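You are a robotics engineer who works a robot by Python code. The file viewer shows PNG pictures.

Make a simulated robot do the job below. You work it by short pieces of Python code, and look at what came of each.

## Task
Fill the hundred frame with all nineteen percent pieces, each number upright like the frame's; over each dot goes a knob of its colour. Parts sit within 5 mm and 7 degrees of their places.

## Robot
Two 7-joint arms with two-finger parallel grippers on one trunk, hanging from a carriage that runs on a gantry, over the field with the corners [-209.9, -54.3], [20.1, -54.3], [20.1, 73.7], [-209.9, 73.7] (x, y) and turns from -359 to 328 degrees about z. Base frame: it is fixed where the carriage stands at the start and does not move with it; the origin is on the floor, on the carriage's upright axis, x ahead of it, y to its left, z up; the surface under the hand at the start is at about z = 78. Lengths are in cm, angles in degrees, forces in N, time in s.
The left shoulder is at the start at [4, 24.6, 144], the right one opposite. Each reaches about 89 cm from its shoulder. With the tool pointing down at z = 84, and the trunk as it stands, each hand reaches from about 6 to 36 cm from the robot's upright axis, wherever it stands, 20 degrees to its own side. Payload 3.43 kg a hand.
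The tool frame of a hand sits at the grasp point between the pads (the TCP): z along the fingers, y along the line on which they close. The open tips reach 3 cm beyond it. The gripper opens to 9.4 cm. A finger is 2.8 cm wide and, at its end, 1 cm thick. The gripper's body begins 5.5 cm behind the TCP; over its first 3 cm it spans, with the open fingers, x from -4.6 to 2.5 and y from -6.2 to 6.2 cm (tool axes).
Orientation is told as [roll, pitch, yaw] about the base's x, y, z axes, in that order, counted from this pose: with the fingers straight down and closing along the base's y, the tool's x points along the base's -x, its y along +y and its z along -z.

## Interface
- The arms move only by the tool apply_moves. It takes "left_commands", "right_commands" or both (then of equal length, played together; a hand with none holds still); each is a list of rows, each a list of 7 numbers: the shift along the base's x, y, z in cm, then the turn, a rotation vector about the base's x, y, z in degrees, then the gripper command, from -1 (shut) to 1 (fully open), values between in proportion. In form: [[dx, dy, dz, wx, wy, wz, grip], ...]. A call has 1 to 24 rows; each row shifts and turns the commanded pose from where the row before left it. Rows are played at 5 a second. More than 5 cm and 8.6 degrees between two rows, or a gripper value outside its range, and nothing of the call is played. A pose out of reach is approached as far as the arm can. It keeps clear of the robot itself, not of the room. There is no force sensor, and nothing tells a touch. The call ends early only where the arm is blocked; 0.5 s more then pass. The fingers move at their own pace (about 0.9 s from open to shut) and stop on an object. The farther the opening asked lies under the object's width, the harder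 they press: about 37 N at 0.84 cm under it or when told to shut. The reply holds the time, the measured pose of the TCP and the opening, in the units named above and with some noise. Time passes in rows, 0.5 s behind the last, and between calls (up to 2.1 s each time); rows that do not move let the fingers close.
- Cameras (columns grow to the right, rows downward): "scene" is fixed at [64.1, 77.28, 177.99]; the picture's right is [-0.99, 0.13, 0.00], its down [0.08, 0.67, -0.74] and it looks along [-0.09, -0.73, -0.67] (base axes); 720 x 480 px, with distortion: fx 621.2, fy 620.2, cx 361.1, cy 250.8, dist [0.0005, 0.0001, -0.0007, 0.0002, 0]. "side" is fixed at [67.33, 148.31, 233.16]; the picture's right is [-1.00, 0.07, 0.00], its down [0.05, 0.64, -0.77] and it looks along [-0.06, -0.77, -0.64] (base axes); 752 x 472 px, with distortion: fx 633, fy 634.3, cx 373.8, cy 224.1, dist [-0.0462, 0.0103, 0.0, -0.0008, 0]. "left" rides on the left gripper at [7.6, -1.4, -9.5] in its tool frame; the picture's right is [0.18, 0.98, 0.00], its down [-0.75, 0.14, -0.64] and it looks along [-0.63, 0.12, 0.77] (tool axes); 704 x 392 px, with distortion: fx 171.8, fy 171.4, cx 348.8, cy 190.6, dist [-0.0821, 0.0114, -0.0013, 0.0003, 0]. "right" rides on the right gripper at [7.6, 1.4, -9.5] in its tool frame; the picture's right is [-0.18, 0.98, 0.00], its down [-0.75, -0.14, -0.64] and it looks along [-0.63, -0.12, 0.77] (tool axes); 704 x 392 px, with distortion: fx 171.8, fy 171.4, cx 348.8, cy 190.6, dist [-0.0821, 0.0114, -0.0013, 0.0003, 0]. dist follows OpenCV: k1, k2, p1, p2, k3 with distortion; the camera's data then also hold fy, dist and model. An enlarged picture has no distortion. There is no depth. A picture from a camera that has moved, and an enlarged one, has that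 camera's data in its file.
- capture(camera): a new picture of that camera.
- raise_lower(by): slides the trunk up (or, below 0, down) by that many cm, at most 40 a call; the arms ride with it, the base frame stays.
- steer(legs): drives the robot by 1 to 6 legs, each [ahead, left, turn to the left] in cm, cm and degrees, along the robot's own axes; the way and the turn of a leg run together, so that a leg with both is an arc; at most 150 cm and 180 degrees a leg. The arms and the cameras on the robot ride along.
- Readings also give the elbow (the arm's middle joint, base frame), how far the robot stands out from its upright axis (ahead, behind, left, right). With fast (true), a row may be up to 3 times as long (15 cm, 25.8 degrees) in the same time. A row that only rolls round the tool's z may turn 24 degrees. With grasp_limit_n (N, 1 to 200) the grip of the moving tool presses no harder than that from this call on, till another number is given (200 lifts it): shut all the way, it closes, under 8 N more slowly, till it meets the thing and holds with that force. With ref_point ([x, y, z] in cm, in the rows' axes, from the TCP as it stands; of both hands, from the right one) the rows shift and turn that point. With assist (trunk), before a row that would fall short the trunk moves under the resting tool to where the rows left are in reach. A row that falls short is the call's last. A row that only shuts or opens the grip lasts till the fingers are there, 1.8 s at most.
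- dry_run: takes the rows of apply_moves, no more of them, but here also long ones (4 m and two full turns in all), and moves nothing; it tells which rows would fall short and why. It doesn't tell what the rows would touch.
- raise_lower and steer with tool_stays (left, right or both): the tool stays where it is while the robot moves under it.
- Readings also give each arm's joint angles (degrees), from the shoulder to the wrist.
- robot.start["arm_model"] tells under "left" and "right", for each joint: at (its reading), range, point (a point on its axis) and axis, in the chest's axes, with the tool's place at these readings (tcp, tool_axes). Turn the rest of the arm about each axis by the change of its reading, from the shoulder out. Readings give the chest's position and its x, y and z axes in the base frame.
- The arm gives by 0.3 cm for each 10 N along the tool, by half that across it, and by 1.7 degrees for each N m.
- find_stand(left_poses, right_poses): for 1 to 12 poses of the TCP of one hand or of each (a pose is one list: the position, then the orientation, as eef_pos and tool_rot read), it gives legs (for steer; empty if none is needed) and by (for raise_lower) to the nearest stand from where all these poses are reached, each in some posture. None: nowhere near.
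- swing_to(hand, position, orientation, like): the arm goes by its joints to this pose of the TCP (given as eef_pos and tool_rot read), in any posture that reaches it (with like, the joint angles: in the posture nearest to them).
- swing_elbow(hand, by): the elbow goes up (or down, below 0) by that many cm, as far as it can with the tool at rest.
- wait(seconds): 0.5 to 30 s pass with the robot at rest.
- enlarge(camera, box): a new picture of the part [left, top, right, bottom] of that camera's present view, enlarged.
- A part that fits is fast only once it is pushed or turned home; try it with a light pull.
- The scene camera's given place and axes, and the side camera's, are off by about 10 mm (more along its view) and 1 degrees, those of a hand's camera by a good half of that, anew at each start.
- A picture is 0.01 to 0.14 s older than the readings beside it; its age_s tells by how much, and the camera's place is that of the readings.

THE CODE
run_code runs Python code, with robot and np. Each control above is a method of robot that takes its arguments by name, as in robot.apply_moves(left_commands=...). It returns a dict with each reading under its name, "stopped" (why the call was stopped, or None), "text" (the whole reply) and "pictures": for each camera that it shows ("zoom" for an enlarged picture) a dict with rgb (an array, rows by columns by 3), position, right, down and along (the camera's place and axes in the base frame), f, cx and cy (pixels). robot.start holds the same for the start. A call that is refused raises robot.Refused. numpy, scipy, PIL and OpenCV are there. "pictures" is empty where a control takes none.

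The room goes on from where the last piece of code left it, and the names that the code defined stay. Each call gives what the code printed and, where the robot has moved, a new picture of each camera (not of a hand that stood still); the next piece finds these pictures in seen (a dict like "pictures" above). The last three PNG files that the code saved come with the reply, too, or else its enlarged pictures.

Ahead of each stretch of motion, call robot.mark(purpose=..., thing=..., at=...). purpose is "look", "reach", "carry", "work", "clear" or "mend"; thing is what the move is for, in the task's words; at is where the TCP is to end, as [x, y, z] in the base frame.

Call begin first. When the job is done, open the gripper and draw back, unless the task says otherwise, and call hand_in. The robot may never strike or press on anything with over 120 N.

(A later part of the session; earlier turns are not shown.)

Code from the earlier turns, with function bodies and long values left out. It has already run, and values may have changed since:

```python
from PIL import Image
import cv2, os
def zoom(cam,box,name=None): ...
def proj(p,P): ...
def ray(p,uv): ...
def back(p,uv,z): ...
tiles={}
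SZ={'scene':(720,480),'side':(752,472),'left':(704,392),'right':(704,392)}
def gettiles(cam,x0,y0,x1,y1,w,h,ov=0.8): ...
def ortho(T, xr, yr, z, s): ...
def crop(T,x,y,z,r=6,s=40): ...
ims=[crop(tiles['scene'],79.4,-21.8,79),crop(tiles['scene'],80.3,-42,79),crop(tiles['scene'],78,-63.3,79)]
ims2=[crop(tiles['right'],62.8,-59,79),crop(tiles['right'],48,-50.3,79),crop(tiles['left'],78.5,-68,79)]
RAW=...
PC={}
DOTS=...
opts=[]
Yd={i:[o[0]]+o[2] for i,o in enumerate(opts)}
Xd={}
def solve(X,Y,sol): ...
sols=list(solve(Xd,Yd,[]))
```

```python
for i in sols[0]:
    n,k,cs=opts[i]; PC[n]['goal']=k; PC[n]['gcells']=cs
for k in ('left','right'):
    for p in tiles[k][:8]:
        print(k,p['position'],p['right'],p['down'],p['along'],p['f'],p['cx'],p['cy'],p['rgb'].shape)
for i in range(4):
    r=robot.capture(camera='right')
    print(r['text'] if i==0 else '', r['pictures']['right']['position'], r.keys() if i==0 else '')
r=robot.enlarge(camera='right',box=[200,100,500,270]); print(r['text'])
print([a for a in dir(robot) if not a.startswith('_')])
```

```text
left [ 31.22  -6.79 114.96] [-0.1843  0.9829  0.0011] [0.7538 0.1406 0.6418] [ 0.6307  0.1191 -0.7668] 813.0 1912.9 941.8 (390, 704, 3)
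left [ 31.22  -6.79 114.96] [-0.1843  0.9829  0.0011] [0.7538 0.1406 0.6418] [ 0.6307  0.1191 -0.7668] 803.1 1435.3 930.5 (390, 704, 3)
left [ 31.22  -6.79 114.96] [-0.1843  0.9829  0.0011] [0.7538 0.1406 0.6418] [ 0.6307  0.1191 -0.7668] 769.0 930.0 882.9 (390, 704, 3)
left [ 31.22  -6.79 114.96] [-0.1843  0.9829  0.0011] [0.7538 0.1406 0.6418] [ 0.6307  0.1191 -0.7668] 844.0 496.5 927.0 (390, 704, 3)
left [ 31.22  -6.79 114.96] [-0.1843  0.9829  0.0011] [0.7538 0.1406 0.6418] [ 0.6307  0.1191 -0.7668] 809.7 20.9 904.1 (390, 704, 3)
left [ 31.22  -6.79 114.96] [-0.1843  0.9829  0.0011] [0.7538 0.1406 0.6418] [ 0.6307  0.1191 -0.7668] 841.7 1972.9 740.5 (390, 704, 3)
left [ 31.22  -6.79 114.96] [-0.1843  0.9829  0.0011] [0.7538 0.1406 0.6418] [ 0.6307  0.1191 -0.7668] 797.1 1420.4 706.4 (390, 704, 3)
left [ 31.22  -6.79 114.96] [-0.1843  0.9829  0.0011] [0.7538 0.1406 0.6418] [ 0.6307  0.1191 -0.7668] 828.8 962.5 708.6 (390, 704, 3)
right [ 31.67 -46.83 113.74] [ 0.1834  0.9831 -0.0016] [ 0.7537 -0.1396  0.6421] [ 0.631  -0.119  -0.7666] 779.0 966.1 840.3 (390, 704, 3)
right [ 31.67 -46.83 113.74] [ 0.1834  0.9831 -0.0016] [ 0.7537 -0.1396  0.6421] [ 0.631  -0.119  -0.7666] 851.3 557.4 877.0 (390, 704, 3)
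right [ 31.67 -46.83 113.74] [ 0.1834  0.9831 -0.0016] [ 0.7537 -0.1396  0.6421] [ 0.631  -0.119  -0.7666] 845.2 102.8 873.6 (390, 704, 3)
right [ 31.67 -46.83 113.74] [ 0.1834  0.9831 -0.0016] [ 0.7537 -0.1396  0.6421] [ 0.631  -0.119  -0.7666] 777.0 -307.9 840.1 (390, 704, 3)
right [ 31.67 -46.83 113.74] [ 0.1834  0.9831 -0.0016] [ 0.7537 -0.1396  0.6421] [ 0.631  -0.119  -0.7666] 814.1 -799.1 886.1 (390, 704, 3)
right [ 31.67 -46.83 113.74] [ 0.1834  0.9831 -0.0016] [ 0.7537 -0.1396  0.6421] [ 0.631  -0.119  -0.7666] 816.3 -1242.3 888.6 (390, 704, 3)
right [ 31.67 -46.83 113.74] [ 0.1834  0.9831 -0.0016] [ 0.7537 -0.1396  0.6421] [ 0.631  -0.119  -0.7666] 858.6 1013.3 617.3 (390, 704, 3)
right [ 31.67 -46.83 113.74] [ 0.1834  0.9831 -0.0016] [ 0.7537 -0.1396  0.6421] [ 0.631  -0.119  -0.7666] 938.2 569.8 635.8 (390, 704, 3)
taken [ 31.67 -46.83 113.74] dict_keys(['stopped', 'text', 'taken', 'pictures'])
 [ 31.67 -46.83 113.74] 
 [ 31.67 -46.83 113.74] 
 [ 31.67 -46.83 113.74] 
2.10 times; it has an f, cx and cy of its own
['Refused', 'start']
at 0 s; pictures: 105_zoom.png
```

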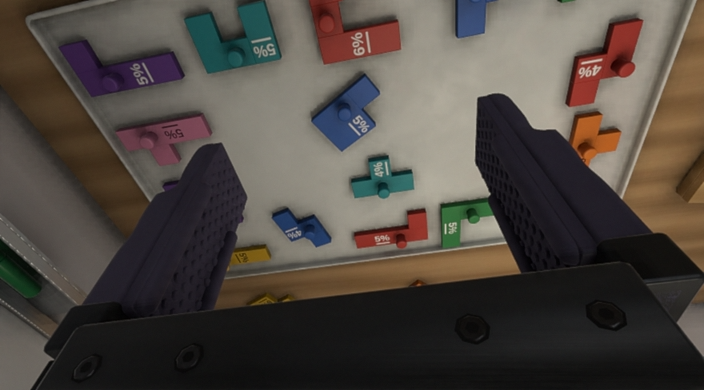

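```python
from scipy.spatial.transform import Rotation as Rot
from scipy.optimize import least_squares
from scipy import ndimage as ndi
import pickle
def rv(v): return Rot.from_rotvec(np.radians(v)).as_matrix()
def Rz(a):
    a=np.radians(a); return np.array([[np.cos(a),-np.sin(a),0],[np.sin(a),np.cos(a),0],[0,0,1]])
class View:
    def __init__(s,cam,T):
        s.cam=cam; s.T=T; p=T[0]
        R=np.stack([p['right'],p['down'],p['along']],1); U,_,Vt=np.linalg.svd(R); s.R0=U@Vt; s.C0=np.array(p['position'],float)
        s.d=np.zeros(6)  # own correction in base axes (shift, turn about the camera)
    def pose(s,cal=None,d=None):
        cal=CAL[s.cam] if cal is None else cal; d=s.d if d is None else d
        return rv(d[3:])@s.R0@rv(cal[3:]), s.C0+s.R0@cal[:3]+d[:3]
    def nproj(s,P,pose=None):
        R,C=pose if pose is not None else s.pose()
        q=(np.asarray(P,float)-C)@R
        z=np.where(q[...,2:]>1e-3,q[...,2:],1e-3)
        return q[...,:2]/z
    def back(s,n,z,pose=None):
        R,C=pose if pose is not None else s.pose()
        n=np.asarray(n,float); d=np.concatenate([n,np.ones(n.shape[:-1]+(1,))],-1)@R.T
        return C+d*((z-C[2])/d[...,2:])
    def margin(s,n):
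        M=[]
        for p in s.T:
            H,W=p['rgb'].shape[:2]; u=n[...,0]*p['f']+p['cx']; v=n[...,1]*p['f']+p['cy']
            M.append(np.minimum(np.minimum(u,W-1-u),np.minimum(v,H-1-v)))
        return np.array(M)
    def sample(s,n,rowwise=False):
        # n: (A,B,2); rowwise: each row from one tile
        M=s.margin(n)
        if rowwise: M=np.repeat(M.min(2,keepdims=True),n.shape[1],2)
        sc=np.where(M>0,np.minimum(M,12)*1e4+np.array([p['f'] for p in s.T])[:,None,None]*0.5+M,-1)
        b=sc.argmax(0); ok=sc.max(0)>0
        out=np.zeros(n.shape[:2]+(3,),np.float32)
        for i in np.unique(b[ok]):
            p=s.T[i]
            im=cv2.remap(p['rgb'].astype(np.float32),(n[...,0]*p['f']+p['cx']).astype(np.float32),(n[...,1]*p['f']+p['cy']).astype(np.float32),cv2.INTER_CUBIC)
            k=ok&(b==i); out[k]=im[k]
        return out,ok
    def ortho(s,xr,yr,z,sc):
        xs=np.arange(xr[1],xr[0],-1/sc); ys=np.arange(yr[1],yr[0],-1/sc)
        X,Y=np.meshgrid(xs,ys,indexing='ij'); P=np.stack([X,Y,np.full_like(X,z)],-1)
        return np.clip(s.sample(s.nproj(P))[0],0,255).astype(np.uint8)
CAL={k:np.zeros(6) for k in SZ}
V0={k:View(k,tiles[k]) for k in SZ}
def o2w(uv): return np.array([92-uv[1]/14,26-uv[0]/14,79.])
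dotorder=[(1,0),(0,5),(2,6),(3,3),(5,3),(6,5),(5,8),(7,0),(7,3),(8,6),(9,2)]
dpx={'scene':[(168,378),(338,376),(358,448),(254,462),(242,528),(301,574),(406,560),(131,576),(230,595),(322,646),(185,654)],
'side':[None,(344,362),(365,434),(260,448),(248,514),(307,559),(412,545),None,(235,580),(328,631),(190,640)],
'left':[(188,370),(364,367),(385,441),(277,456),(264,523),(325,570),(433,555),None,(251,591),(346,644),(205,652)],
'right':[(177,371),(351,368),(373,442),(265,457),(253,525),(314,571),(422,556),(140,573),(241,592),(336,645),(195,654)]}
def dotcentre(v,P,z,r=1.1,sc=40):
    o=v.ortho((P[0]-r,P[0]+r),(P[1]-r,P[1]+r),z,sc).astype(float)
    h=o.shape[0]//2; c=o[h-6:h+6,h-6:h+6].mean((0,1))
    d=np.linalg.norm(o-c,axis=2); bg=np.median(np.concatenate([d[0],d[-1],d[:,0],d[:,-1]]))
    m=ndi.binary_opening(d<bg/2,iterations=4); l,_=ndi.label(m); m=l==l[h,h]
    i,j=np.nonzero(m)
    return np.array([P[0]+r-i.mean()/sc,P[1]+r-j.mean()/sc,z]),2*np.sqrt(m.sum()/np.pi)/sc
dobs=[]
for k,l in dpx.items():
    for rc,uv in zip(dotorder,l):
        if uv is None: continue
        P,dia=dotcentre(V0[k],o2w(uv),79.)
        dobs.append((k,rc,V0[k].nproj(P)))
    print(k,dia)
cpx={'scene':dict(a=(761,710),b=(761,778),c=(1359,777),d=(1356,354),e=(902,324),f=(1322,207),g=(1042,473),h=(1044,693)),
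'side':dict(a=(768,694),b=(768,761),c=(1373,759),d=(1372,335),e=(912,306),g=(1053,455),h=(1053,676)),
'left':dict(a=(803,711),b=(804,779),d=(1433,337),e=(952,310),f=(1395,193),g=(1100,463),h=(1102,693)),
'right':dict(a=(788,711),b=(788,779),c=(1413,777),e=(935,309),g=(1083,463),h=(1083,693))}
cobs=[(k,q,V0[k].nproj(o2w(uv))) for k,dd in cpx.items() for q,uv in dd.items()]
def cellxy(F,pitch,r,c):  # F=(x,y,phi) of the frame's centre
    return np.array(F[:2])+Rz(F[2])[:2,:2]@np.array([(4.5-r)*pitch,(4.5-c)*pitch])
cams=list(SZ); keys='abcdefgh'
def res(x):
    cal={k:x[6*i:6*i+6] for i,k in enumerate(cams)}; F=x[24:27]; pitch,zf,zt,zt2=x[27:31]; pts=x[31:].reshape(-1,2)
    ps={k:V0[k].pose(cal[k]) for k in cams}; r=[]
    for k,rc,n in dobs:
        P=np.r_[cellxy(F,pitch,*rc),zf]; r+=list((V0[k].nproj(P,ps[k])-n)*np.linalg.norm(P-ps[k][1])/0.02)
    for k,q,n in cobs:
        P=np.r_[pts[keys.index(q)],zt2 if q=='f' else zt]; r+=list((V0[k].nproj(P,ps[k])-n)*np.linalg.norm(P-ps[k][1])/0.07)
    for k in cams:
        s=1 if k in('scene','side') else 0.55
        r+=list(cal[k][:3]/(np.array([.5,.5,.9])*s))+list(cal[k][3:]/(0.6*s))
    return np.array(r)
x0=np.r_[np.zeros(24),54,5,-11,2.4,78.5,79.5,79.3,np.concatenate([o2w(cpx['scene'][q])[:2] for q in keys])]
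s=least_squares(res,x0,loss='soft_l1',f_scale=3)
x=s.x; np.set_printoptions(precision=3,suppress=True,linewidth=160)
print(x[:24].reshape(4,6),x[24:31],s.cost); print(res(x).round(1))
sd=np.sqrt(np.diag(np.linalg.inv(s.jac.T@s.jac))); print(sd[:31])
```

```text
scene 1.4480560677113719
side 1.4395128895068905
left 1.492438752033421
right 1.4768948828790847
[[ 0.459 -0.555  0.101  0.511 -0.339  0.232]
 [-0.158 -0.327 -0.333  0.288  0.252 -0.021]
 [ 0.057 -0.152  0.46  -0.254  0.095  0.109]
 [ 0.11   0.09   0.267  0.165 -0.021  0.127]] [ 54.909   3.25  -10.641   2.408  79.499  79.52   79.067] 20.605623294489085
[ 0.5 -0.5 -0.4 -0.4 -0.5  0.   0.1 -0.1  0.1  0.1 -0.2  0.  -0.6  0.4  0.8 -0.2  0.3  0.1 -0.3  0.1 -0.1  0.3 -0.1  0.1 -0.4  0.1  0.8 -0.1 -0.2 -0.2  0.1
  0.3 -0.4  0.4  0.  -0.3  0.1  0.3 -0.4 -0.5 -0.2  0.6  0.  -0.1  0.4 -0.4  0.   0.2  0.1  0.  -0.1 -0.1  0.3 -0.4  0.  -0.2 -0.2 -0.3 -0.1  0.  -0.5  0.8
  0.6  0.1 -0.   0.3  0.5  0.2  0.1 -0.9 -0.8  0.6 -0.4  0.6 -0.6 -1.   0.5 -1.1  0.3 -1.2  0.4  1.9  1.4  0.2 -0.1  0.1 -0.2 -0.5 -0.3  0.5 -0.2  0.4  0.
 -0.1 -0.3 -0.1  1.4 -0.2  1.2 -0.   0.7 -0.  -0.   0.4 -1.2  0.4  0.1 -0.2 -0.  -0.4  1.2 -0.7 -0.3  0.9  0.4 -0.4 -0.1 -0.8  0.2  0.5  0.  -0.  -0.4  0.3
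 -0.1  0.8 -0.   0.8 -0.4  0.5  0.  -0.2 -0.5 -0.9  0.9 -0.7  0.1  0.5  0.9 -1.1  0.1  0.9 -0.6  0.4 -0.3 -0.7 -0.4  0.5  0.4 -0.   0.2 -0.6  0.9 -0.8  0.3
  0.3  0.4  0.3  0.5  0.5 -0.1  0.4]
[0.287 0.258 0.438 0.059 0.112 0.109 0.382 0.303 0.727 0.061 0.105 0.113 0.189 0.186 0.286 0.069 0.101 0.105 0.221 0.2   0.309 0.027 0.09  0.105 0.236 0.199
 0.138 0.009 0.297 0.303 0.32 ]
at 0 s; pictures: none, as the robot has not moved
```

```python
for i,k in enumerate(cams): CAL[k]=x[6*i:6*i+6].copy()
G=dict(F=x[24:27].copy(),pitch=2.4,zf=x[28],zt=x[29],zl=x[30],inset=0.03,th=1.0,kh=2.2,kr=0.72)
LOOSE=('teal6','orange6','yellow6')
# piece axes: x = up of the number, y = left
def outline(n):
    cs=set(PC[n]['cells']); E=[]
    for (r,c) in cs:
        for dr,dc in ((1,0),(-1,0),(0,1),(0,-1)):
            if (r+dr,c+dc) not in cs: E.append((np.array([-r,-c],float),np.array([-dr,-dc],float),(r,c)))
    return E
def piece_samples(n,ts=(-0.3,0,0.3)):
    L=[];N=[];K=[]
    for c,nn,rc in outline(n):
        t=np.array([-nn[1],nn[0]])
        for a in ts: L.append(c+0.5*nn+a*t); N.append(nn); K.append(rc==PC[n]['ncell'])
    return np.array(L),np.array(N),np.array(K)
for n,p in PC.items():
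    z=G['zl'] if n in LOOSE else G['zt']
    nn=V0['scene'].nproj(np.r_[p['xy0'],79.],(V0['scene'].R0,V0['scene'].C0))
    p['pose']=np.r_[V0['scene'].back(nn,z)[:2],p['phi']]
    p['S']=piece_samples(n)
def pieceT(n,pose=None,z=None):
    pose=PC[n]['pose'] if pose is None else pose
    if z is None: z=G['zf']+G['th'] if PC[n].get('placed') else (G['zl'] if n in LOOSE else G['zt'])
    return Rz(pose[2]),np.array([pose[0],pose[1],z])
def loc3(L,N,pitch=None,inset=None):
    pitch=G['pitch'] if pitch is None else pitch; inset=G['inset'] if inset is None else inset
    return np.c_[L*pitch-N*inset,np.zeros(len(L))],np.c_[N,np.zeros(len(L))]
def find_edges(v,P,N,w,pose=None,half=0.2,up=np.array([0,0,1.]),mode='step'):
    # P points, N outward normals (3D). returns the found points (normalised picture coordinates), strength, inner colour
    Tn=np.cross(up,N); st=0.01; s=np.arange(-w-0.1,w+0.1001,st); a=np.linspace(-half,half,9)
    Q=P[:,None,None]+N[:,None,None]*s[None,None,:,None]+Tn[:,None,None]*a[None,:,None,None]
    n=v.nproj(Q,pose).reshape(len(P),-1,2); im,ok=v.sample(n,True)
    ok=ok.all(1); im=im.reshape(len(P),len(a),len(s),3).mean(1)
    if mode=='step':
        g=np.linalg.norm(ndi.gaussian_filter1d(im,2.0,axis=1,order=1),axis=2)/st
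    else:
        g=ndi.gaussian_filter1d(im.mean(2),3.0,axis=1,order=2)/st**2/20
    so=np.zeros(len(P)); gs=np.zeros(len(P)); ci=np.zeros((len(P),3)); co=np.zeros((len(P),3))
    for i in range(len(P)):
        gi=g[i]; idx=np.arange(10,len(s)-10); pk=idx[(gi[idx]>=gi[idx-1])&(gi[idx]>gi[idx+1])]
        if len(pk)==0: ok[i]=False; continue
        if mode=='step':
            pk2=pk[gi[pk]>max(0.3*gi[pk].max(),0)]; j=pk2[0] if w<0.2 else pk[gi[pk].argmax()]
        else: j=pk[gi[pk].argmax()]
        den=gi[j-1]-2*gi[j]+gi[j+1]; so[i]=s[j]+st*0.5*(gi[j-1]-gi[j+1])/den if den<0 else s[j]
        gs[i]=gi[j]; ci[i]=im[i,max(j-10,0):j-5].mean(0); co[i]=im[i,j+6:j+11].mean(0)
    return v.nproj(P+N*so[:,None],pose),so,gs,ci,co,ok
def seg_dist(C,P,A,B):
    # least distance between the rays C->P and the segment A-B (sampled)
    Q=A+(B-A)*np.linspace(0,1,8)[:,None]; d=P-C; d=d/np.linalg.norm(d,axis=1,keepdims=True)
    w=Q[None]-C; t=(w*d[:,None]).sum(-1)
    return np.linalg.norm(w-t[...,None]*d[:,None],axis=-1).min(1)
HUE={}
def huecheck(ci,col):
    c=ci/np.maximum(np.linalg.norm(ci,axis=1,keepdims=True),1e-6); r=np.array(REF[col],float); r/=np.linalg.norm(r)
    return np.degrees(np.arccos(np.clip(c@r,-1,1)))<11
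REF=dict(teal=(35,115,118),orange=(180,90,30),yellow=(135,105,18),pink=(175,105,135),green=(45,110,50),red=(150,45,38),blue=(38,65,125),purple=(72,40,100))
def piece_obs(v,n,w,RT=None,others=True):
    R,t=pieceT(n) if RT is None else RT; L,N,K=PC[n]['S']; Pl,Nl=loc3(L,N); P=Pl@R.T+t; Nw=Nl@R.T
    pose=v.pose(); C=pose[1]
    ob,so,gs,ci,co,ok=find_edges(v,P,Nw,w,pose,up=R[:,2])
    ok&=huecheck(ci,PC[n]['col'])&(gs>40)&(seg_dist(C,P,t,t+R[:,2]*G['kh'])>G['kr']+0.25+w*0.5)
    if w>0.15: ok&=~K
    return dict(v=v,n=n,L=L[ok],N=N[ok],ob=ob[ok],so=so[ok],gs=gs[ok],front=((C-P)*Nw).sum(1)[ok]>0)
def edge_res(v,pose,P,Nw,ob,up=np.array([0,0,1.])):
    # offset (cm, in the piece's plane, along the normal) of the seen edge from the model's
    R,C=pose; d=np.c_[ob,np.ones(len(ob))]@R.T
    Q=C+d*(((P-C)@up)/(d@up))[:,None]
    return ((Q-P)*Nw).sum(1)
def fit_piece(n,views,w):
    O=[piece_obs(v,n,w) for v in views]; O=[o for o in O if len(o['L'])]; ps=[o['v'].pose() for o in O]
    def f(p):
        R,t=pieceT(n,p); r=[]
        for o,pose in zip(O,ps):
            Pl,Nl=loc3(o['L'],o['N']); r.append(edge_res(o['v'],pose,Pl@R.T+t,Nl@R.T,o['ob']))
        return np.concatenate(r)
    s=least_squares(f,PC[n]['pose'],loss='cauchy',f_scale=max(0.02,w/5)); PC[n]['pose']=s.x
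    return len(s.fun),np.median(abs(s.fun))
for n in PC:
    for w in (0.35,0.25,0.14): q=fit_piece(n,list(V0.values()),w)
    print(n,PC[n]['pose'],q)
def draw_model(v,xr,yr,z,sc,names,grid=False):
    o=v.ortho(xr,yr,z,sc).copy(); pose=v.pose()
    def px(P):
        Q=v.back(v.nproj(P,pose),z,pose); return np.round(np.stack([(yr[1]-Q[...,1])*sc,(xr[1]-Q[...,0])*sc],-1)*16).astype(int)
    for n in names:
        R,t=pieceT(n) if isinstance(n,str) else n[1]; n=n if isinstance(n,str) else n[0]
        for c,nn,rc in outline(n):
            tt=np.array([-nn[1],nn[0]]); L=np.array([c+0.5*nn-0.48*tt,c+0.5*nn+0.48*tt]); Pl,_=loc3(L,np.array([nn,nn])); a,b=px(Pl@R.T+t)
            cv2.line(o,tuple(map(int,a)),tuple(map(int,b)),(255,255,255),1,cv2.LINE_AA,4)
        a=np.linspace(0,2*np.pi,30); Pk=np.c_[np.cos(a)*G['kr'],np.sin(a)*G['kr'],np.full(30,G['kh'])]
        cv2.polylines(o,[px(Pk@R.T+t).astype(np.int32)],True,(255,255,0),1,cv2.LINE_AA,4)
    return o
Image.fromarray(draw_model(V0['right'],(32,72),(-78,-18),G['zt'],24,PC)).save('a.png')
Image.fromarray(draw_model(V0['scene'],(32,88),(-78,-18),G['zt'],24,PC)).save('b.png')
```

```text
teal6 [ 79.839 -25.501 137.414] (73, np.float64(0.0048043033941473304))
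orange6 [ 80.118 -46.263 133.001] (62, np.float64(0.025769677859703657))
yellow6 [ 79.306 -67.613  26.899] (83, np.float64(0.02211557702220622))
pink6 [ 64.707 -26.835 -89.919] (82, np.float64(0.020537532525133476))
green5 [ 63.206 -37.317  89.446] (121, np.float64(0.01870191596369718))
red5 [ 65.918 -46.32  180.021] (131, np.float64(0.014627883162626115))
blue4 [ 62.096 -57.553  15.621] (94, np.float64(0.02738393603096811))
yellow5 [ 65.911 -70.596  89.862] (111, np.float64(0.027425870555290253))
orange5 [ 56.093 -25.679  90.027] (98, np.float64(0.012777874248302715))
teal4 [ 57.301 -47.532 -89.805] (101, np.float64(0.023703219859383323))
purple6 [ 56.149 -69.386  90.201] (100, np.float64(0.027388758730234136))
red4 [ 47.49  -24.518   0.241] (98, np.float64(0.021957428791541417))
blue5 [ 47.002 -50.052 120.085] (103, np.float64(0.013616340284762437))
pink5 [ 46.279 -70.598  -0.042] (120, np.float64(0.036336188219786354))
green6 [ 37.675 -24.528   0.063] (156, np.float64(0.023839877227369445))
blue6 [ 38.87  -37.852  90.142] (151, np.float64(0.021558125073743082))
red6 [ 38.879 -49.966 -89.852] (139, np.float64(0.025997941320436063))
teal5 [ 40.088 -58.482   0.448] (125, np.float64(0.028096395400806547))
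purple5 [ 40.044 -70.637 -90.289] (103, np.float64(0.03987111517104906))
at 0 s; pictures: a.png, b.png
```

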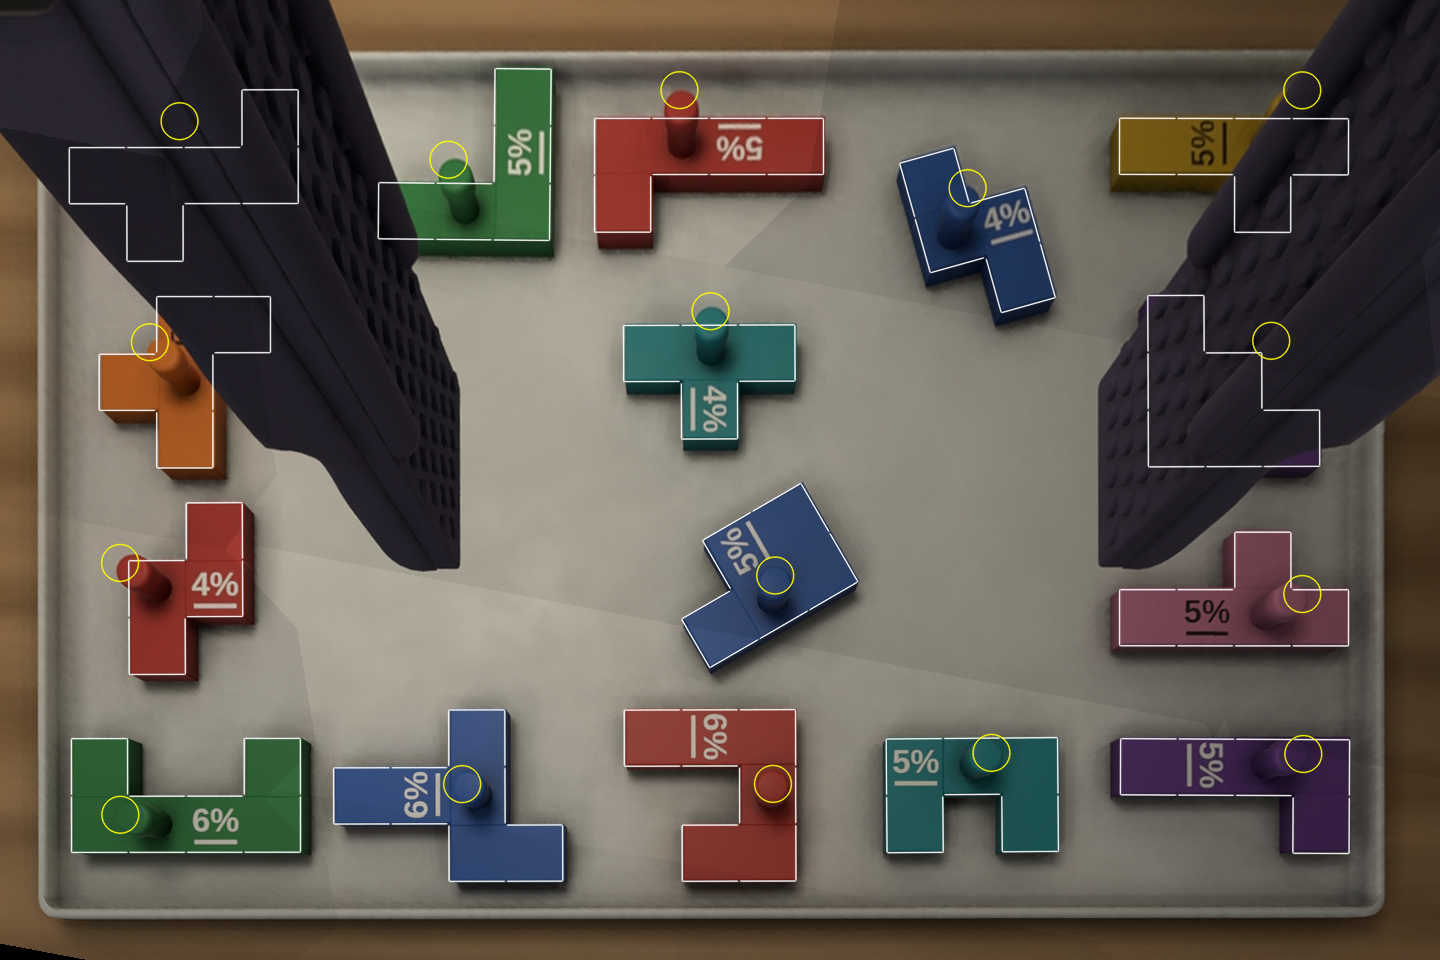

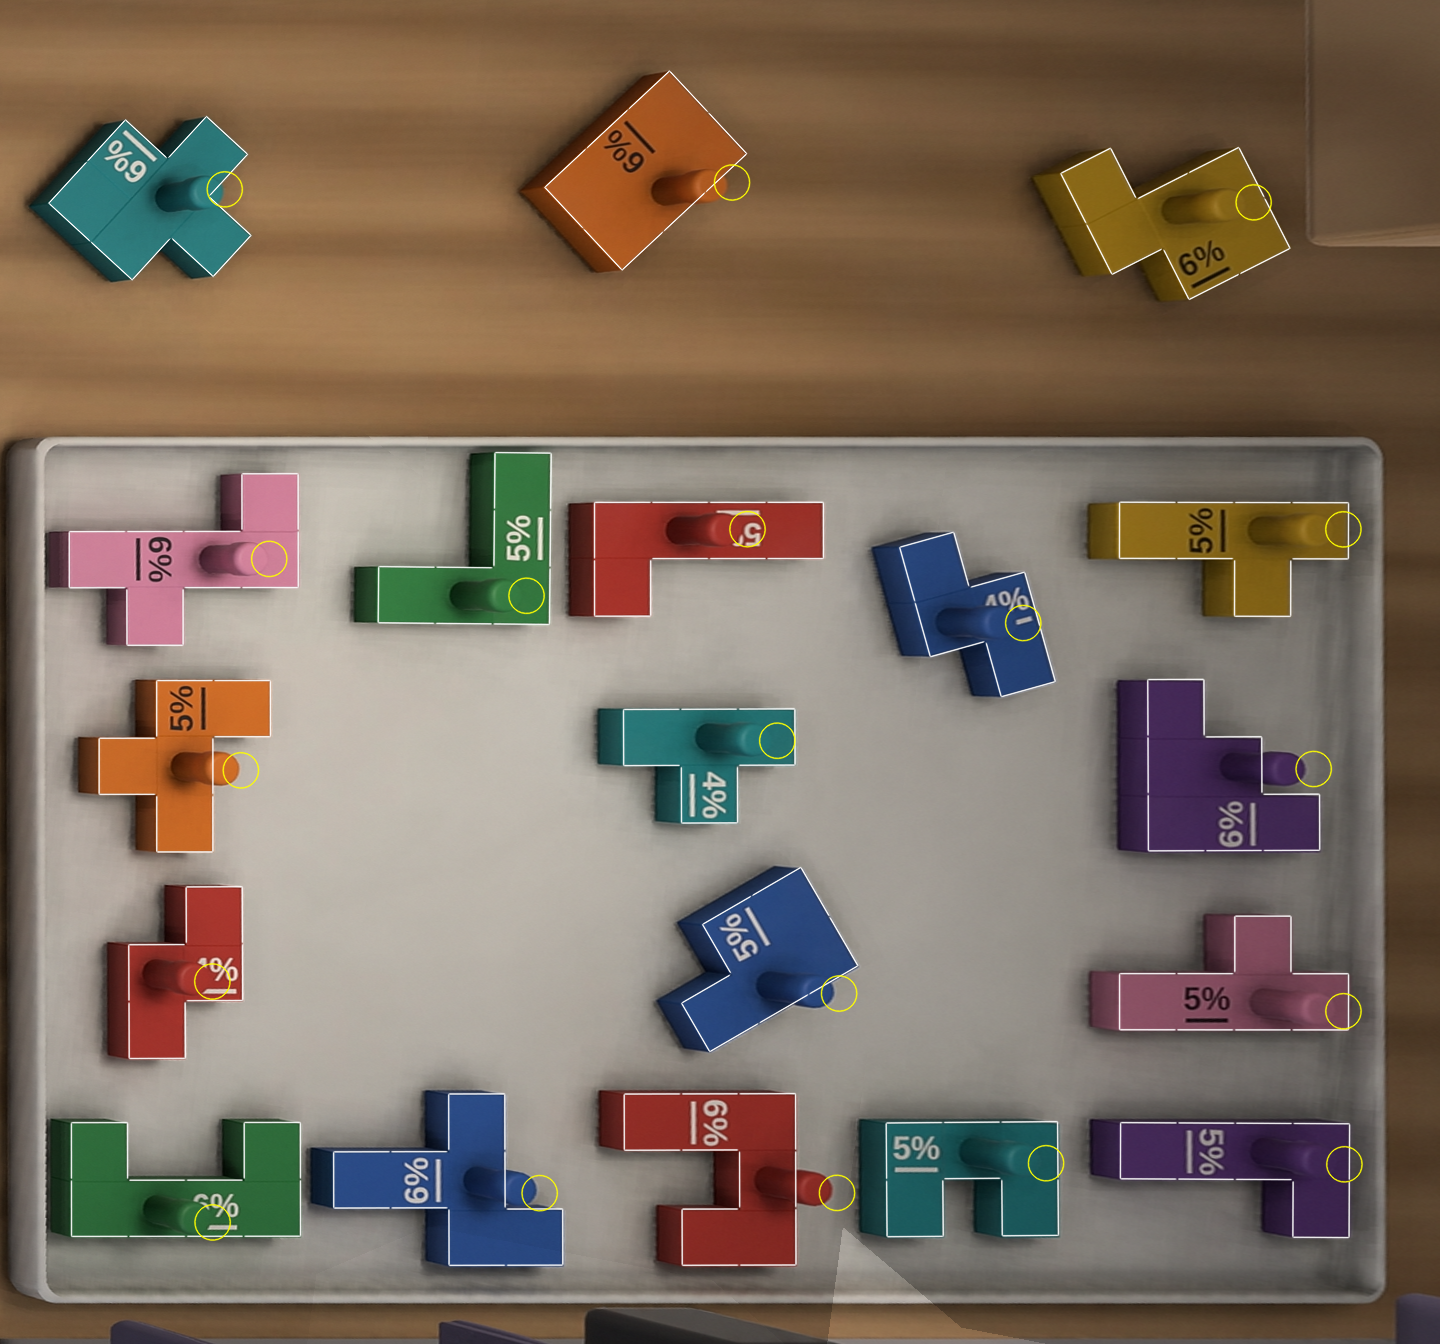

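```python
G['kh']=1.5; G['hin']=12.05; G['zw']=G['zf']+1.2
def frameT(F=None): 
    F=G['F'] if F is None else F
    return Rz(F[2]),np.array([F[0],F[1],0.])
def grid_samples():
    L=[];N=[];RC=[]
    for i in range(1,10):
        for j in range(10):
            L.append([5-i,4.5-j]);N.append([1,0]);RC.append(((i-1,j),(i,j)))
            L.append([4.5-j,5-i]);N.append([0,1]);RC.append(((j,i-1),(j,i)))
    return np.array(L,float),np.array(N,float),RC
GS=grid_samples()
def grid_obs(v,w):
    L,N,RC=GS; R,t=frameT(); Pl,Nl=loc3(L,N,inset=0); P=Pl@R.T+t+[0,0,G['zf']]
    ob,so,gs,ci,co,ok=find_edges(v,P,Nl@R.T,w,half=0.6,mode='line')
    def grey(c): return (c.min(1)>0.72*c.max(1))&(c.mean(1)>70)
    ok&=grey(ci)&grey(co)&(gs>60)&(abs(ci.mean(1)-co.mean(1))<12)
    return dict(v=v,n='grid',L=L[ok],N=N[ok],ob=ob[ok],so=so[ok],gs=gs[ok])
for k in cams:
    o=grid_obs(V0[k],0.15); print(k,len(o['L']),np.median(o['gs']),np.median(abs(o['so'])))
def fr_ortho(v,z,xr=(-16,16),yr=(-16,16),sc=24):
    xs=np.arange(xr[1],xr[0],-1/sc); ys=np.arange(yr[1],yr[0],-1/sc)
    X,Y=np.meshgrid(xs,ys,indexing='ij'); R,t=frameT(); P=np.stack([X,Y,np.full_like(X,z)],-1)@R.T+t
    return np.clip(v.sample(v.nproj(P))[0],0,255).astype(np.uint8)
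ims=[]
for k in cams:
    o=fr_ortho(V0[k],G['zw'],(-17,15),(-16,16),22).copy()
    cv2.rectangle(o,(4*22,3*22),(28*22,27*22),(0,255,255),1); ims.append(o)
Image.fromarray(np.vstack([np.hstack(ims[:2]),np.hstack(ims[2:])])).save('a.png')
```

```text
scene 180 1100.0984497070312 0.017499514254741166
side 180 541.3685302734375 0.019921504220764996
left 170 838.3462829589844 0.013632803680375227
right 178 419.6870574951172 0.01568881443701664
at 0 s; pictures: a.png
```

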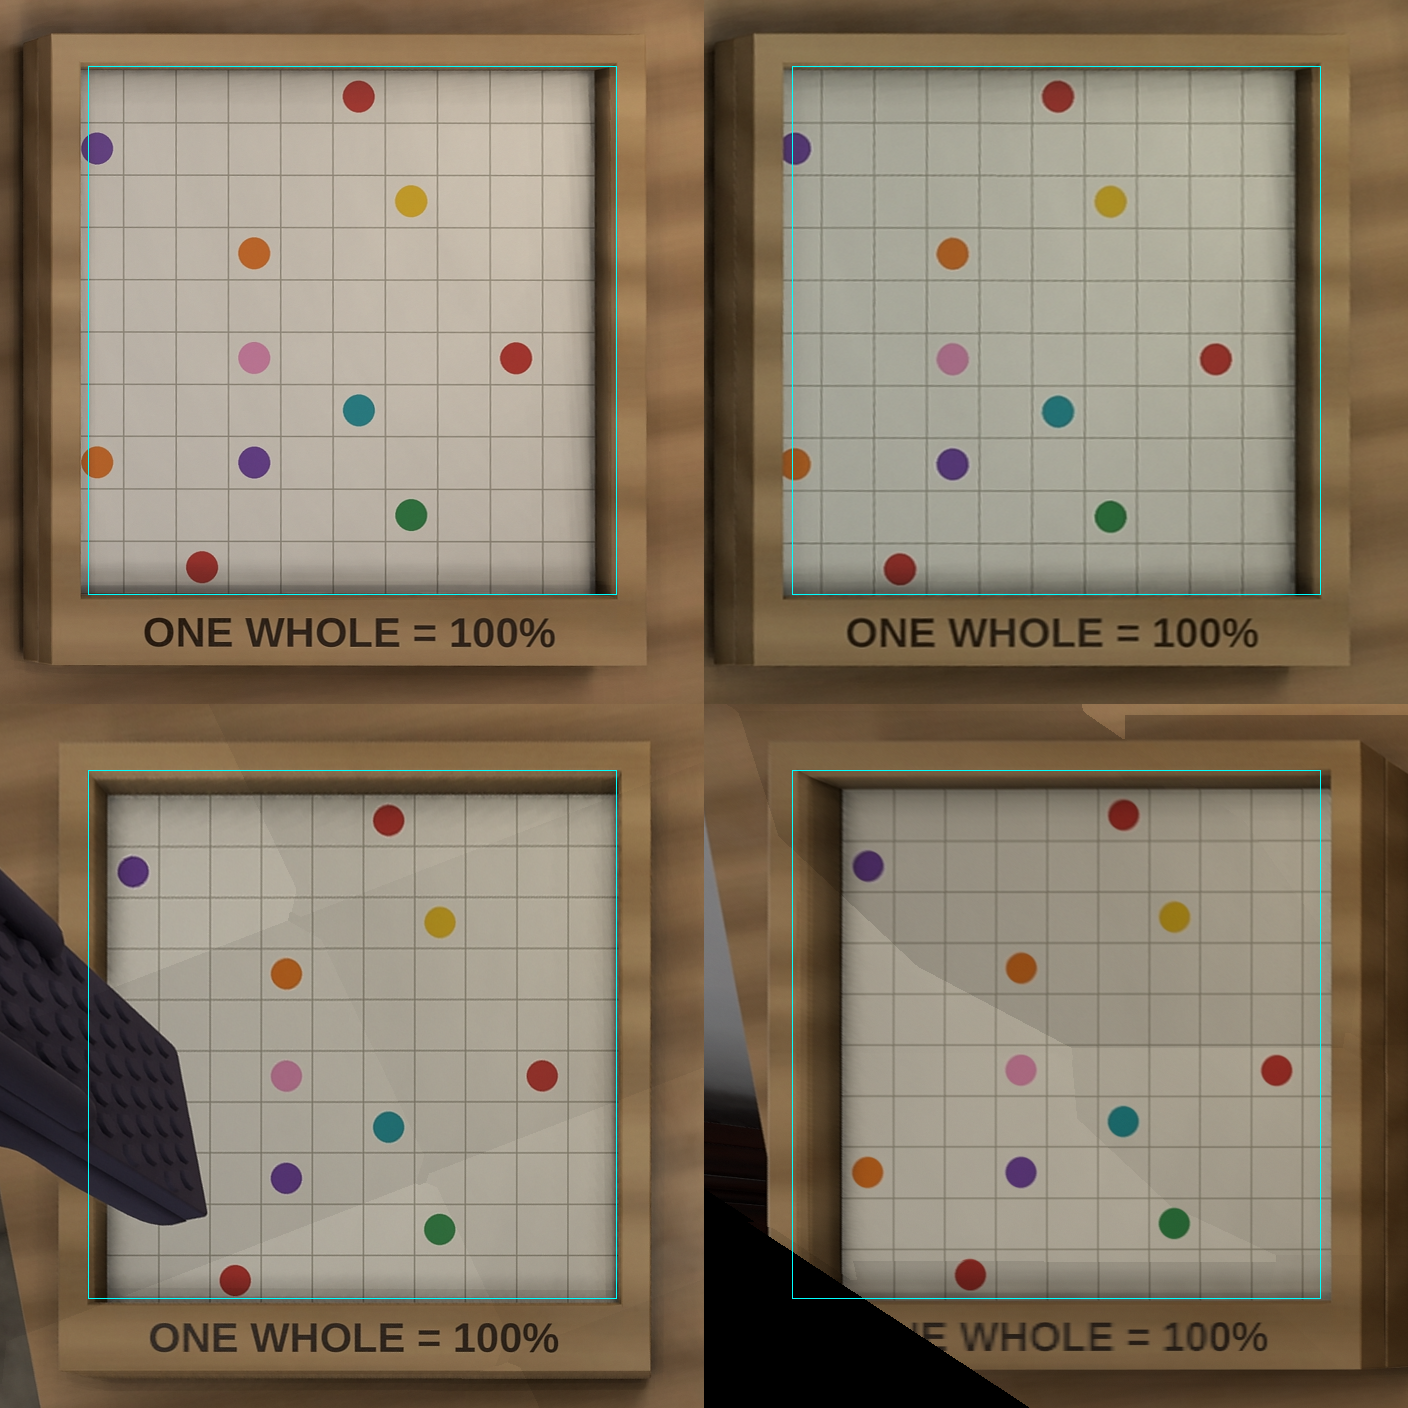

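```python
from scipy.sparse import lil_matrix
G['hin']=12.18; G['zw']=G['zf']+1.0; G['hout']=13.48; G['hbot']=15.2
def wall_samples():
    L=[];N=[];K=[]
    for nn in ((1,0),(-1,0),(0,1),(0,-1)):
        nn=np.array(nn,float); t=np.array([-nn[1],nn[0]])
        for a in np.linspace(-11,11,12):
            L.append(a*t);N.append(nn);K.append(0)
            L.append(a*t);N.append(nn);K.append(2 if nn[0]==-1 else 1)
    return np.array(L),np.array(N),np.array(K)
WS=wall_samples()
def wall_pts(L,N,K,g):
    R,t=frameT(g['F']); h=np.array([g['hin'],g['hout'],g['hbot']])[K]
    P=np.c_[L+N*h[:,None],np.full(len(L),g['zw'])]@R.T+t
    Nw=np.c_[N*np.where(K==0,-1,1)[:,None],np.zeros(len(L))]@R.T
    return P,Nw
def wall_obs(v,w):
    L,N,K=WS; P,Nw=wall_pts(L,N,K,G)
    ob,so,gs,ci,co,ok=find_edges(v,P,Nw,w,half=0.6)
    c=ci/np.maximum(np.linalg.norm(ci,axis=1,keepdims=True),1e-6); r=np.array([150,115,72.]); r/=np.linalg.norm(r)
    ok&=(np.degrees(np.arccos(np.clip(c@r,-1,1)))<7)&(gs>100)
    return dict(v=v,n='wall',L=L[ok],N=N[ok],K=K[ok],ob=ob[ok],so=so[ok],gs=gs[ok])
def ba(OBS,gfree,pfree,camfree,viewsig=(0.03,0.05),loss='cauchy',extra=None):
    views=list({id(o['v']):o['v'] for o in OBS if o['v'].cam in('left','right')}.values())
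    idx={};x0=[]
    def add(k,val):
        val=np.atleast_1d(val); idx[k]=slice(len(x0),len(x0)+len(val)); x0.extend(val)
    for k in camfree: add(('c',k),CAL[k])
    for k in gfree: add(('g',k),G[k])
    for n in pfree: add(('p',n),PC[n]['pose'])
    for v in views: add(('v',id(v)),v.d)
    x0=np.array(x0)
    def get(x,k,default):
        if k not in idx: return default
        a=x[idx[k]]; return a if len(a)>1 else a[0]
    def one(x,o,g):
        v=o['v']; pose=v.pose(get(x,('c',v.cam),CAL[v.cam]),get(x,('v',id(v)),v.d)); n=o['n']
        if n=='grid':
            R,t=frameT(g['F']); Pl,Nl=loc3(o['L'],o['N'],g['pitch'],0); P=Pl@R.T+t+[0,0,g['zf']]; Nw=Nl@R.T
        elif n=='wall': P,Nw=wall_pts(o['L'],o['N'],o['K'],g)
        else:
            R,t=pieceT(n,get(x,('p',n),o.get('pose',PC[n]['pose'])),g['zl'] if n in LOOSE else g['zt']); Pl,Nl=loc3(o['L'],o['N'],g['pitch'],g['inset']); P=Pl@R.T+t; Nw=Nl@R.T
        return edge_res(v,pose,P,Nw,o['ob'])/o.get('sig',0.015)
    def pri(x):
        r=[]
        for k in camfree:
            s=1 if k in('scene','side') else 0.55; c=x[idx[('c',k)]]
            r+=list(c[:3]/(np.array([.5,.5,.9])*s))+list(c[3:]/(0.6*s))
        for v in views:
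            d=x[idx[('v',id(v))]]; r+=list(d[:3]/viewsig[0])+list(d[3:]/viewsig[1])
        return np.array(r)
    x=x0.copy()
    for it in range(8):
        H=np.zeros((len(x),len(x))); b=np.zeros(len(x)); RES=[]
        for o in OBS:
            if len(o['L'])==0: RES.append(np.zeros(0)); continue
            ks=[('c',o['v'].cam),('v',id(o['v'])),('p',o['n'])]+[('g',k) for k in gfree]
            I=np.concatenate([np.arange(len(x))[idx[k]] for k in ks if k in idx])
            gg=lambda x:{k:get(x,('g',k),G[k]) for k in G}
            r=one(x,o,gg(x)); J=np.zeros((len(r),len(I)))
            for j,i in enumerate(I):
                y=x.copy(); y[i]+=1e-5; J[:,j]=(one(y,o,gg(y))-r)/1e-5
            W=1/(1+(r/1.5)**2)*0.3
            H[np.ix_(I,I)]+=J.T@(J*W[:,None]); b[I]+=J.T@(r*W); RES.append(r*o.get('sig',0.015))
        r=pri(x); J=np.array([(pri(x+1e-5*e)-r)/1e-5 for e in np.eye(len(x))]).T
        H+=J.T@J+1e-6*np.eye(len(x)); b+=J.T@r
        dx=-np.linalg.solve(H,b); x=x+dx
    sd=np.sqrt(np.diag(np.linalg.inv(H)))
    for k in camfree: CAL[k]=x[idx[('c',k)]].copy(); print(k,CAL[k],sd[idx[('c',k)]])
    for k in gfree: G[k]=get(x,('g',k),None); print(k,np.round(G[k],3),sd[idx[('g',k)]])
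    for n in pfree: PC[n]['pose']=x[idx[('p',n)]].copy()
    for v in views: v.d=x[idx[('v',id(v))]].copy()
    for k in SZ:
        rr=[r for r,o in zip(RES,OBS) if o['v'].cam==k]
        if rr: rr=np.concatenate(rr); print(k,len(rr),'med',np.median(abs(rr)).round(4),end='; ')
    print(); return RES
for w in (0.14,0.1):
    OBS=[]
    for v in V0.values():
        OBS+=[grid_obs(v,w),wall_obs(v,w)]+[piece_obs(v,n,w) for n in PC]
    RES=ba(OBS,['F','zf','zt','zl','inset','hin','hout','hbot','zw'],list(PC),cams)
for n in PC: print(n,PC[n]['pose'])
```

```text
scene [ 0.645 -0.647  0.459  0.47  -0.451  0.357] [0.245 0.213 0.214 0.011 0.095 0.086]
side [-0.088 -0.575  0.205  0.226  0.218  0.051] [0.354 0.216 0.216 0.011 0.098 0.082]
left [ 0.041 -0.1    0.579 -0.306  0.053  0.166] [0.186 0.179 0.264 0.051 0.094 0.107]
right [ 0.244  0.072  0.35   0.149 -0.045  0.224] [0.182 0.196 0.288 0.051 0.094 0.107]
F [ 54.983   3.194 -10.725] [0.21  0.185 0.127]
zf 79.576 [0.237]
zt 79.541 [0.237]
zl 79.024 [0.237]
inset 0.038 [0.001]
hin 12.192 [0.004]
hout 13.498 [0.004]
hbot 15.185 [0.005]
zw 80.542 [0.237]
scene 894 med 0.0085; side 855 med 0.0103; left 702 med 0.0079; right 690 med 0.0119; 
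scene [ 0.646 -0.633  0.465  0.48  -0.451  0.351] [0.245 0.213 0.214 0.011 0.095 0.085]
side [-0.091 -0.563  0.204  0.231  0.219  0.046] [0.354 0.216 0.216 0.011 0.098 0.081]
left [ 0.038 -0.095  0.569 -0.298  0.054  0.163] [0.186 0.179 0.264 0.051 0.094 0.107]
right [ 0.242  0.07   0.341  0.142 -0.048  0.223] [0.182 0.196 0.288 0.051 0.094 0.107]
F [ 54.977   3.189 -10.721] [0.21  0.184 0.127]
zf 79.582 [0.237]
zt 79.55 [0.237]
zl 79.034 [0.237]
inset 0.038 [0.001]
hin 12.194 [0.004]
hout 13.505 [0.004]
hbot 15.185 [0.005]
zw 80.54 [0.237]
scene 902 med 0.0084; side 854 med 0.0099; left 703 med 0.0081; right 701 med 0.0112; 
teal6 [ 79.88  -25.638 137.318]
orange6 [ 80.15  -46.35  133.001]
yellow6 [ 79.356 -67.662  26.855]
pink6 [ 64.766 -26.87  -89.953]
green5 [ 63.26  -37.29   89.355]
red5 [ 65.96  -46.283 179.966]
blue4 [ 62.155 -57.478  15.427]
yellow5 [ 65.956 -70.474  90.084]
orange5 [ 56.168 -25.688  89.927]
teal4 [ 57.359 -47.47  -89.969]
purple6 [ 56.179 -69.266  89.944]
red4 [ 47.577 -24.487   0.012]
blue5 [ 47.077 -49.963 119.929]
pink5 [ 46.354 -70.41   -0.149]
green6 [ 37.776 -24.481   0.019]
blue6 [ 38.975 -37.773  90.024]
red6 [ 38.971 -49.854 -90.058]
teal5 [ 40.166 -58.351  -0.01 ]
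purple5 [ 40.154 -70.433 -90.051]
at 0 s; pictures: none, as the robot has not moved
```

```python
pa=zoom('scene',[10,40,280,220],'s1'); pb=zoom('side',[220,20,430,220],'s2'); pc=zoom('right',[0,0,330,300],'s3')
```

```text
at 0 s; pictures: s1.png, s2.png, s3.png
```

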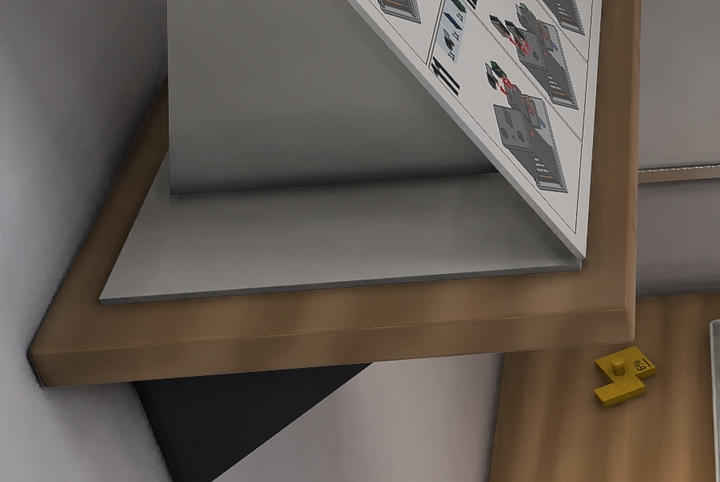

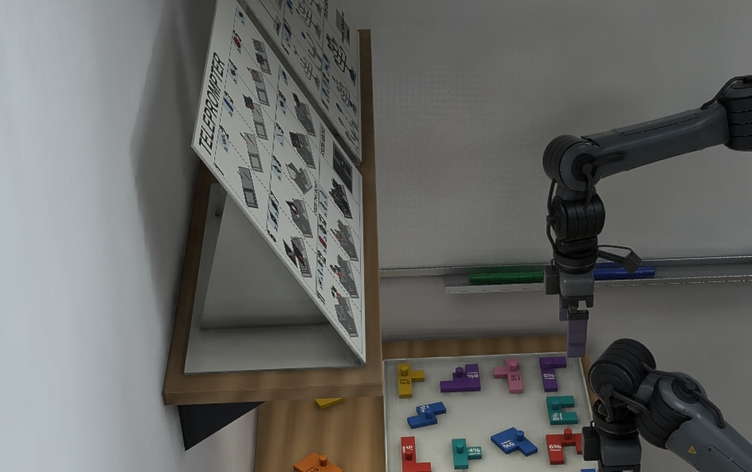

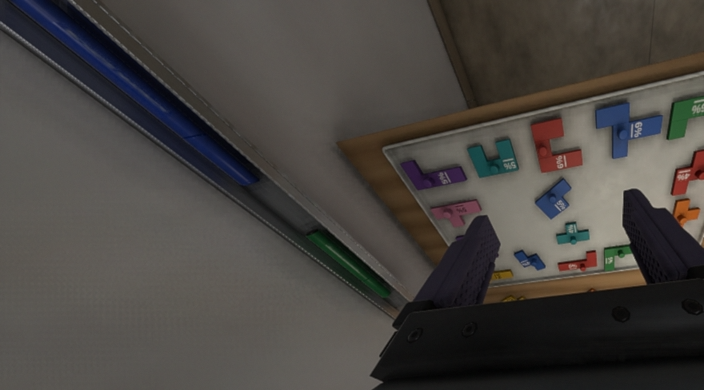

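```python
pd_=zoom('scene',[290,40,470,160],'s4'); pe=zoom('scene',[400,190,520,280],'s5'); pf=zoom('side',[340,110,540,250],'s6')
```

```text
at 0 s; pictures: s4.png, s5.png, s6.png
```

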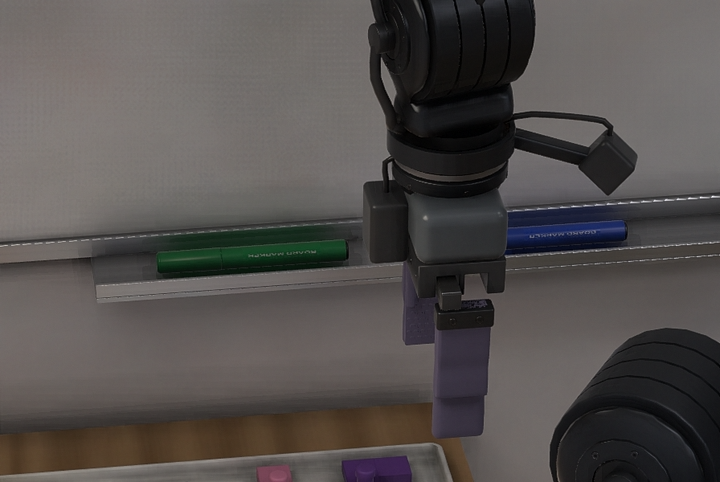

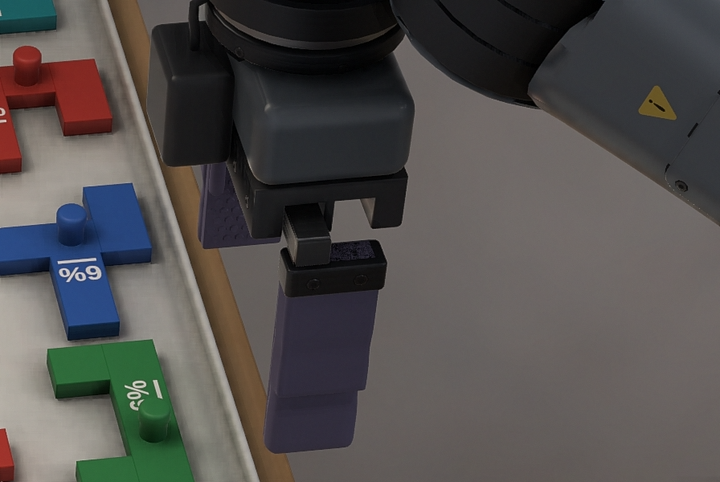

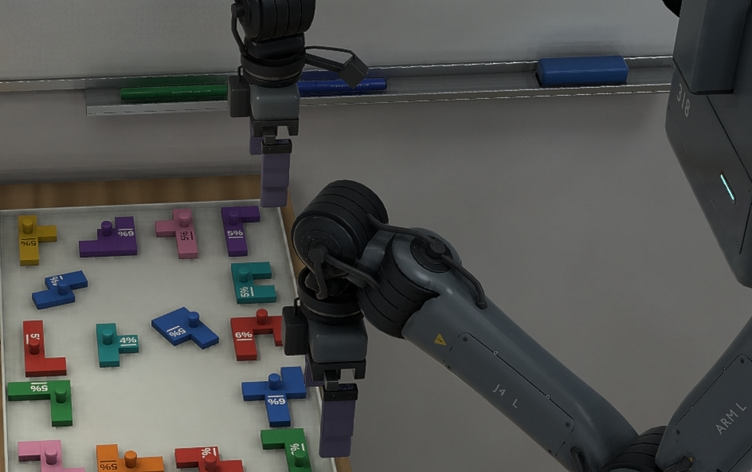

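```python
def vray(cam,p,uv):
    v=View(cam,[p]); R,C=v.pose(); d=R@np.array([(uv[0]-p['cx'])/p['f'],(uv[1]-p['cy'])/p['f'],1]); return C,d/np.linalg.norm(d)
def tri(*rs):
    A=sum(np.eye(3)-np.outer(d,d) for C,d in rs); b=sum((np.eye(3)-np.outer(d,d))@C for C,d in rs); P=np.linalg.solve(A,b)
    return P.round(2),[round(float(np.linalg.norm(np.cross(P-C,d))),2) for C,d in rs]
print('shelf front bottom',tri(vray('scene',pa,(632,341)),vray('side',pb,(382,396))))
print('shelf back bottom',tri(vray('scene',pa,(42,388)),vray('side',pb,(166,405))))
print('green marker end',tri(vray('scene',pd_,(347,251)),vray('right',pc,(314,237))))
print('blue marker end',tri(vray('scene',pd_,(627,231)),vray('side',pf,(386,85))))
print('ledge corner',tri(vray('scene',pd_,(97,302)),vray('side',pf,(87,116))))
C,d=vray('right',pc,(337,143)); print('table corner',C+d*(78-C[2])/d[2])
C,d=vray('scene',pd_,(200,418)); print('table side edge',C+d*(78-C[2])/d[2])
C,d=vray('scene',pa,(495,420)); print('table back edge',C+d*(78-C[2])/d[2])
C,d=vray('scene',pa,(175,480)); print('bracket at wall',C+d*(92-C[0])/d[0])
# finger tips
S0=robot.start
for nm,p,side in (('l',pe,'left'),('r',pd_,'right')):
    v=View('scene',[p]); im=p['rgb'].copy(); t=np.array(S0[side+'_eef_pos'])
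    for sy in (1,-1):
        Q=np.array([[a,sy*b,-3] for a,b in ((-1.2,4.7),(1.2,4.7),(1.2,5.7),(-1.2,5.7))])+t
        cv2.polylines(im,[np.round((v.nproj(Q)*p['f']+[p['cx'],p['cy']])*16).astype(np.int32)],True,(255,255,0),1,cv2.LINE_AA,4)
    Image.fromarray(im).save(nm+'.png')
p=zoom('right',[200,110,500,280]); v=View('right',[p]); im=cv2.resize(p['rgb'],None,fx=2,fy=2,interpolation=cv2.INTER_CUBIC); t=np.array(S0['right_eef_pos'])
for sy in (1,-1):
    for Q in (np.array([[a,sy*b,-3] for a,b in ((-1.2,4.7),(1.2,4.7),(1.2,5.7),(-1.2,5.7))]),np.array([[a,sy*4.7,b] for a,b in ((-1.4,-3),(1.4,-3),(1.4,2),(-1.4,2))])):
        cv2.polylines(im,[np.round(((v.nproj(Q+t)*p['f']+[p['cx'],p['cy']])*2+.5)*16).astype(np.int32)],True,(255,255,0),1,cv2.LINE_AA,4)
Image.fromarray(im).save('f.png')
```

```text
shelf front bottom (array([ 68.98,  19.75, 140.53]), [0.04, 0.04])
shelf back bottom (array([ 91.61,  20.18, 140.83]), [0.02, 0.02])
green marker end (array([ 40.36, -78.99,  93.72]), [0.19, 0.19])
blue marker end (array([ 20.27, -79.34,  93.34]), [0.01, 0.01])
ledge corner (array([ 58.02, -76.61,  92.24]), [0.03, 0.03])
table corner [ 32.016 -83.081  78.   ]
table side edge [ 50.69  -83.585  78.   ]
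table back edge [ 91.855 -62.579  78.   ]
bracket at wall [ 92.     11.379 129.251]
at 0 s; pictures: l.png, r.png, f.png
```

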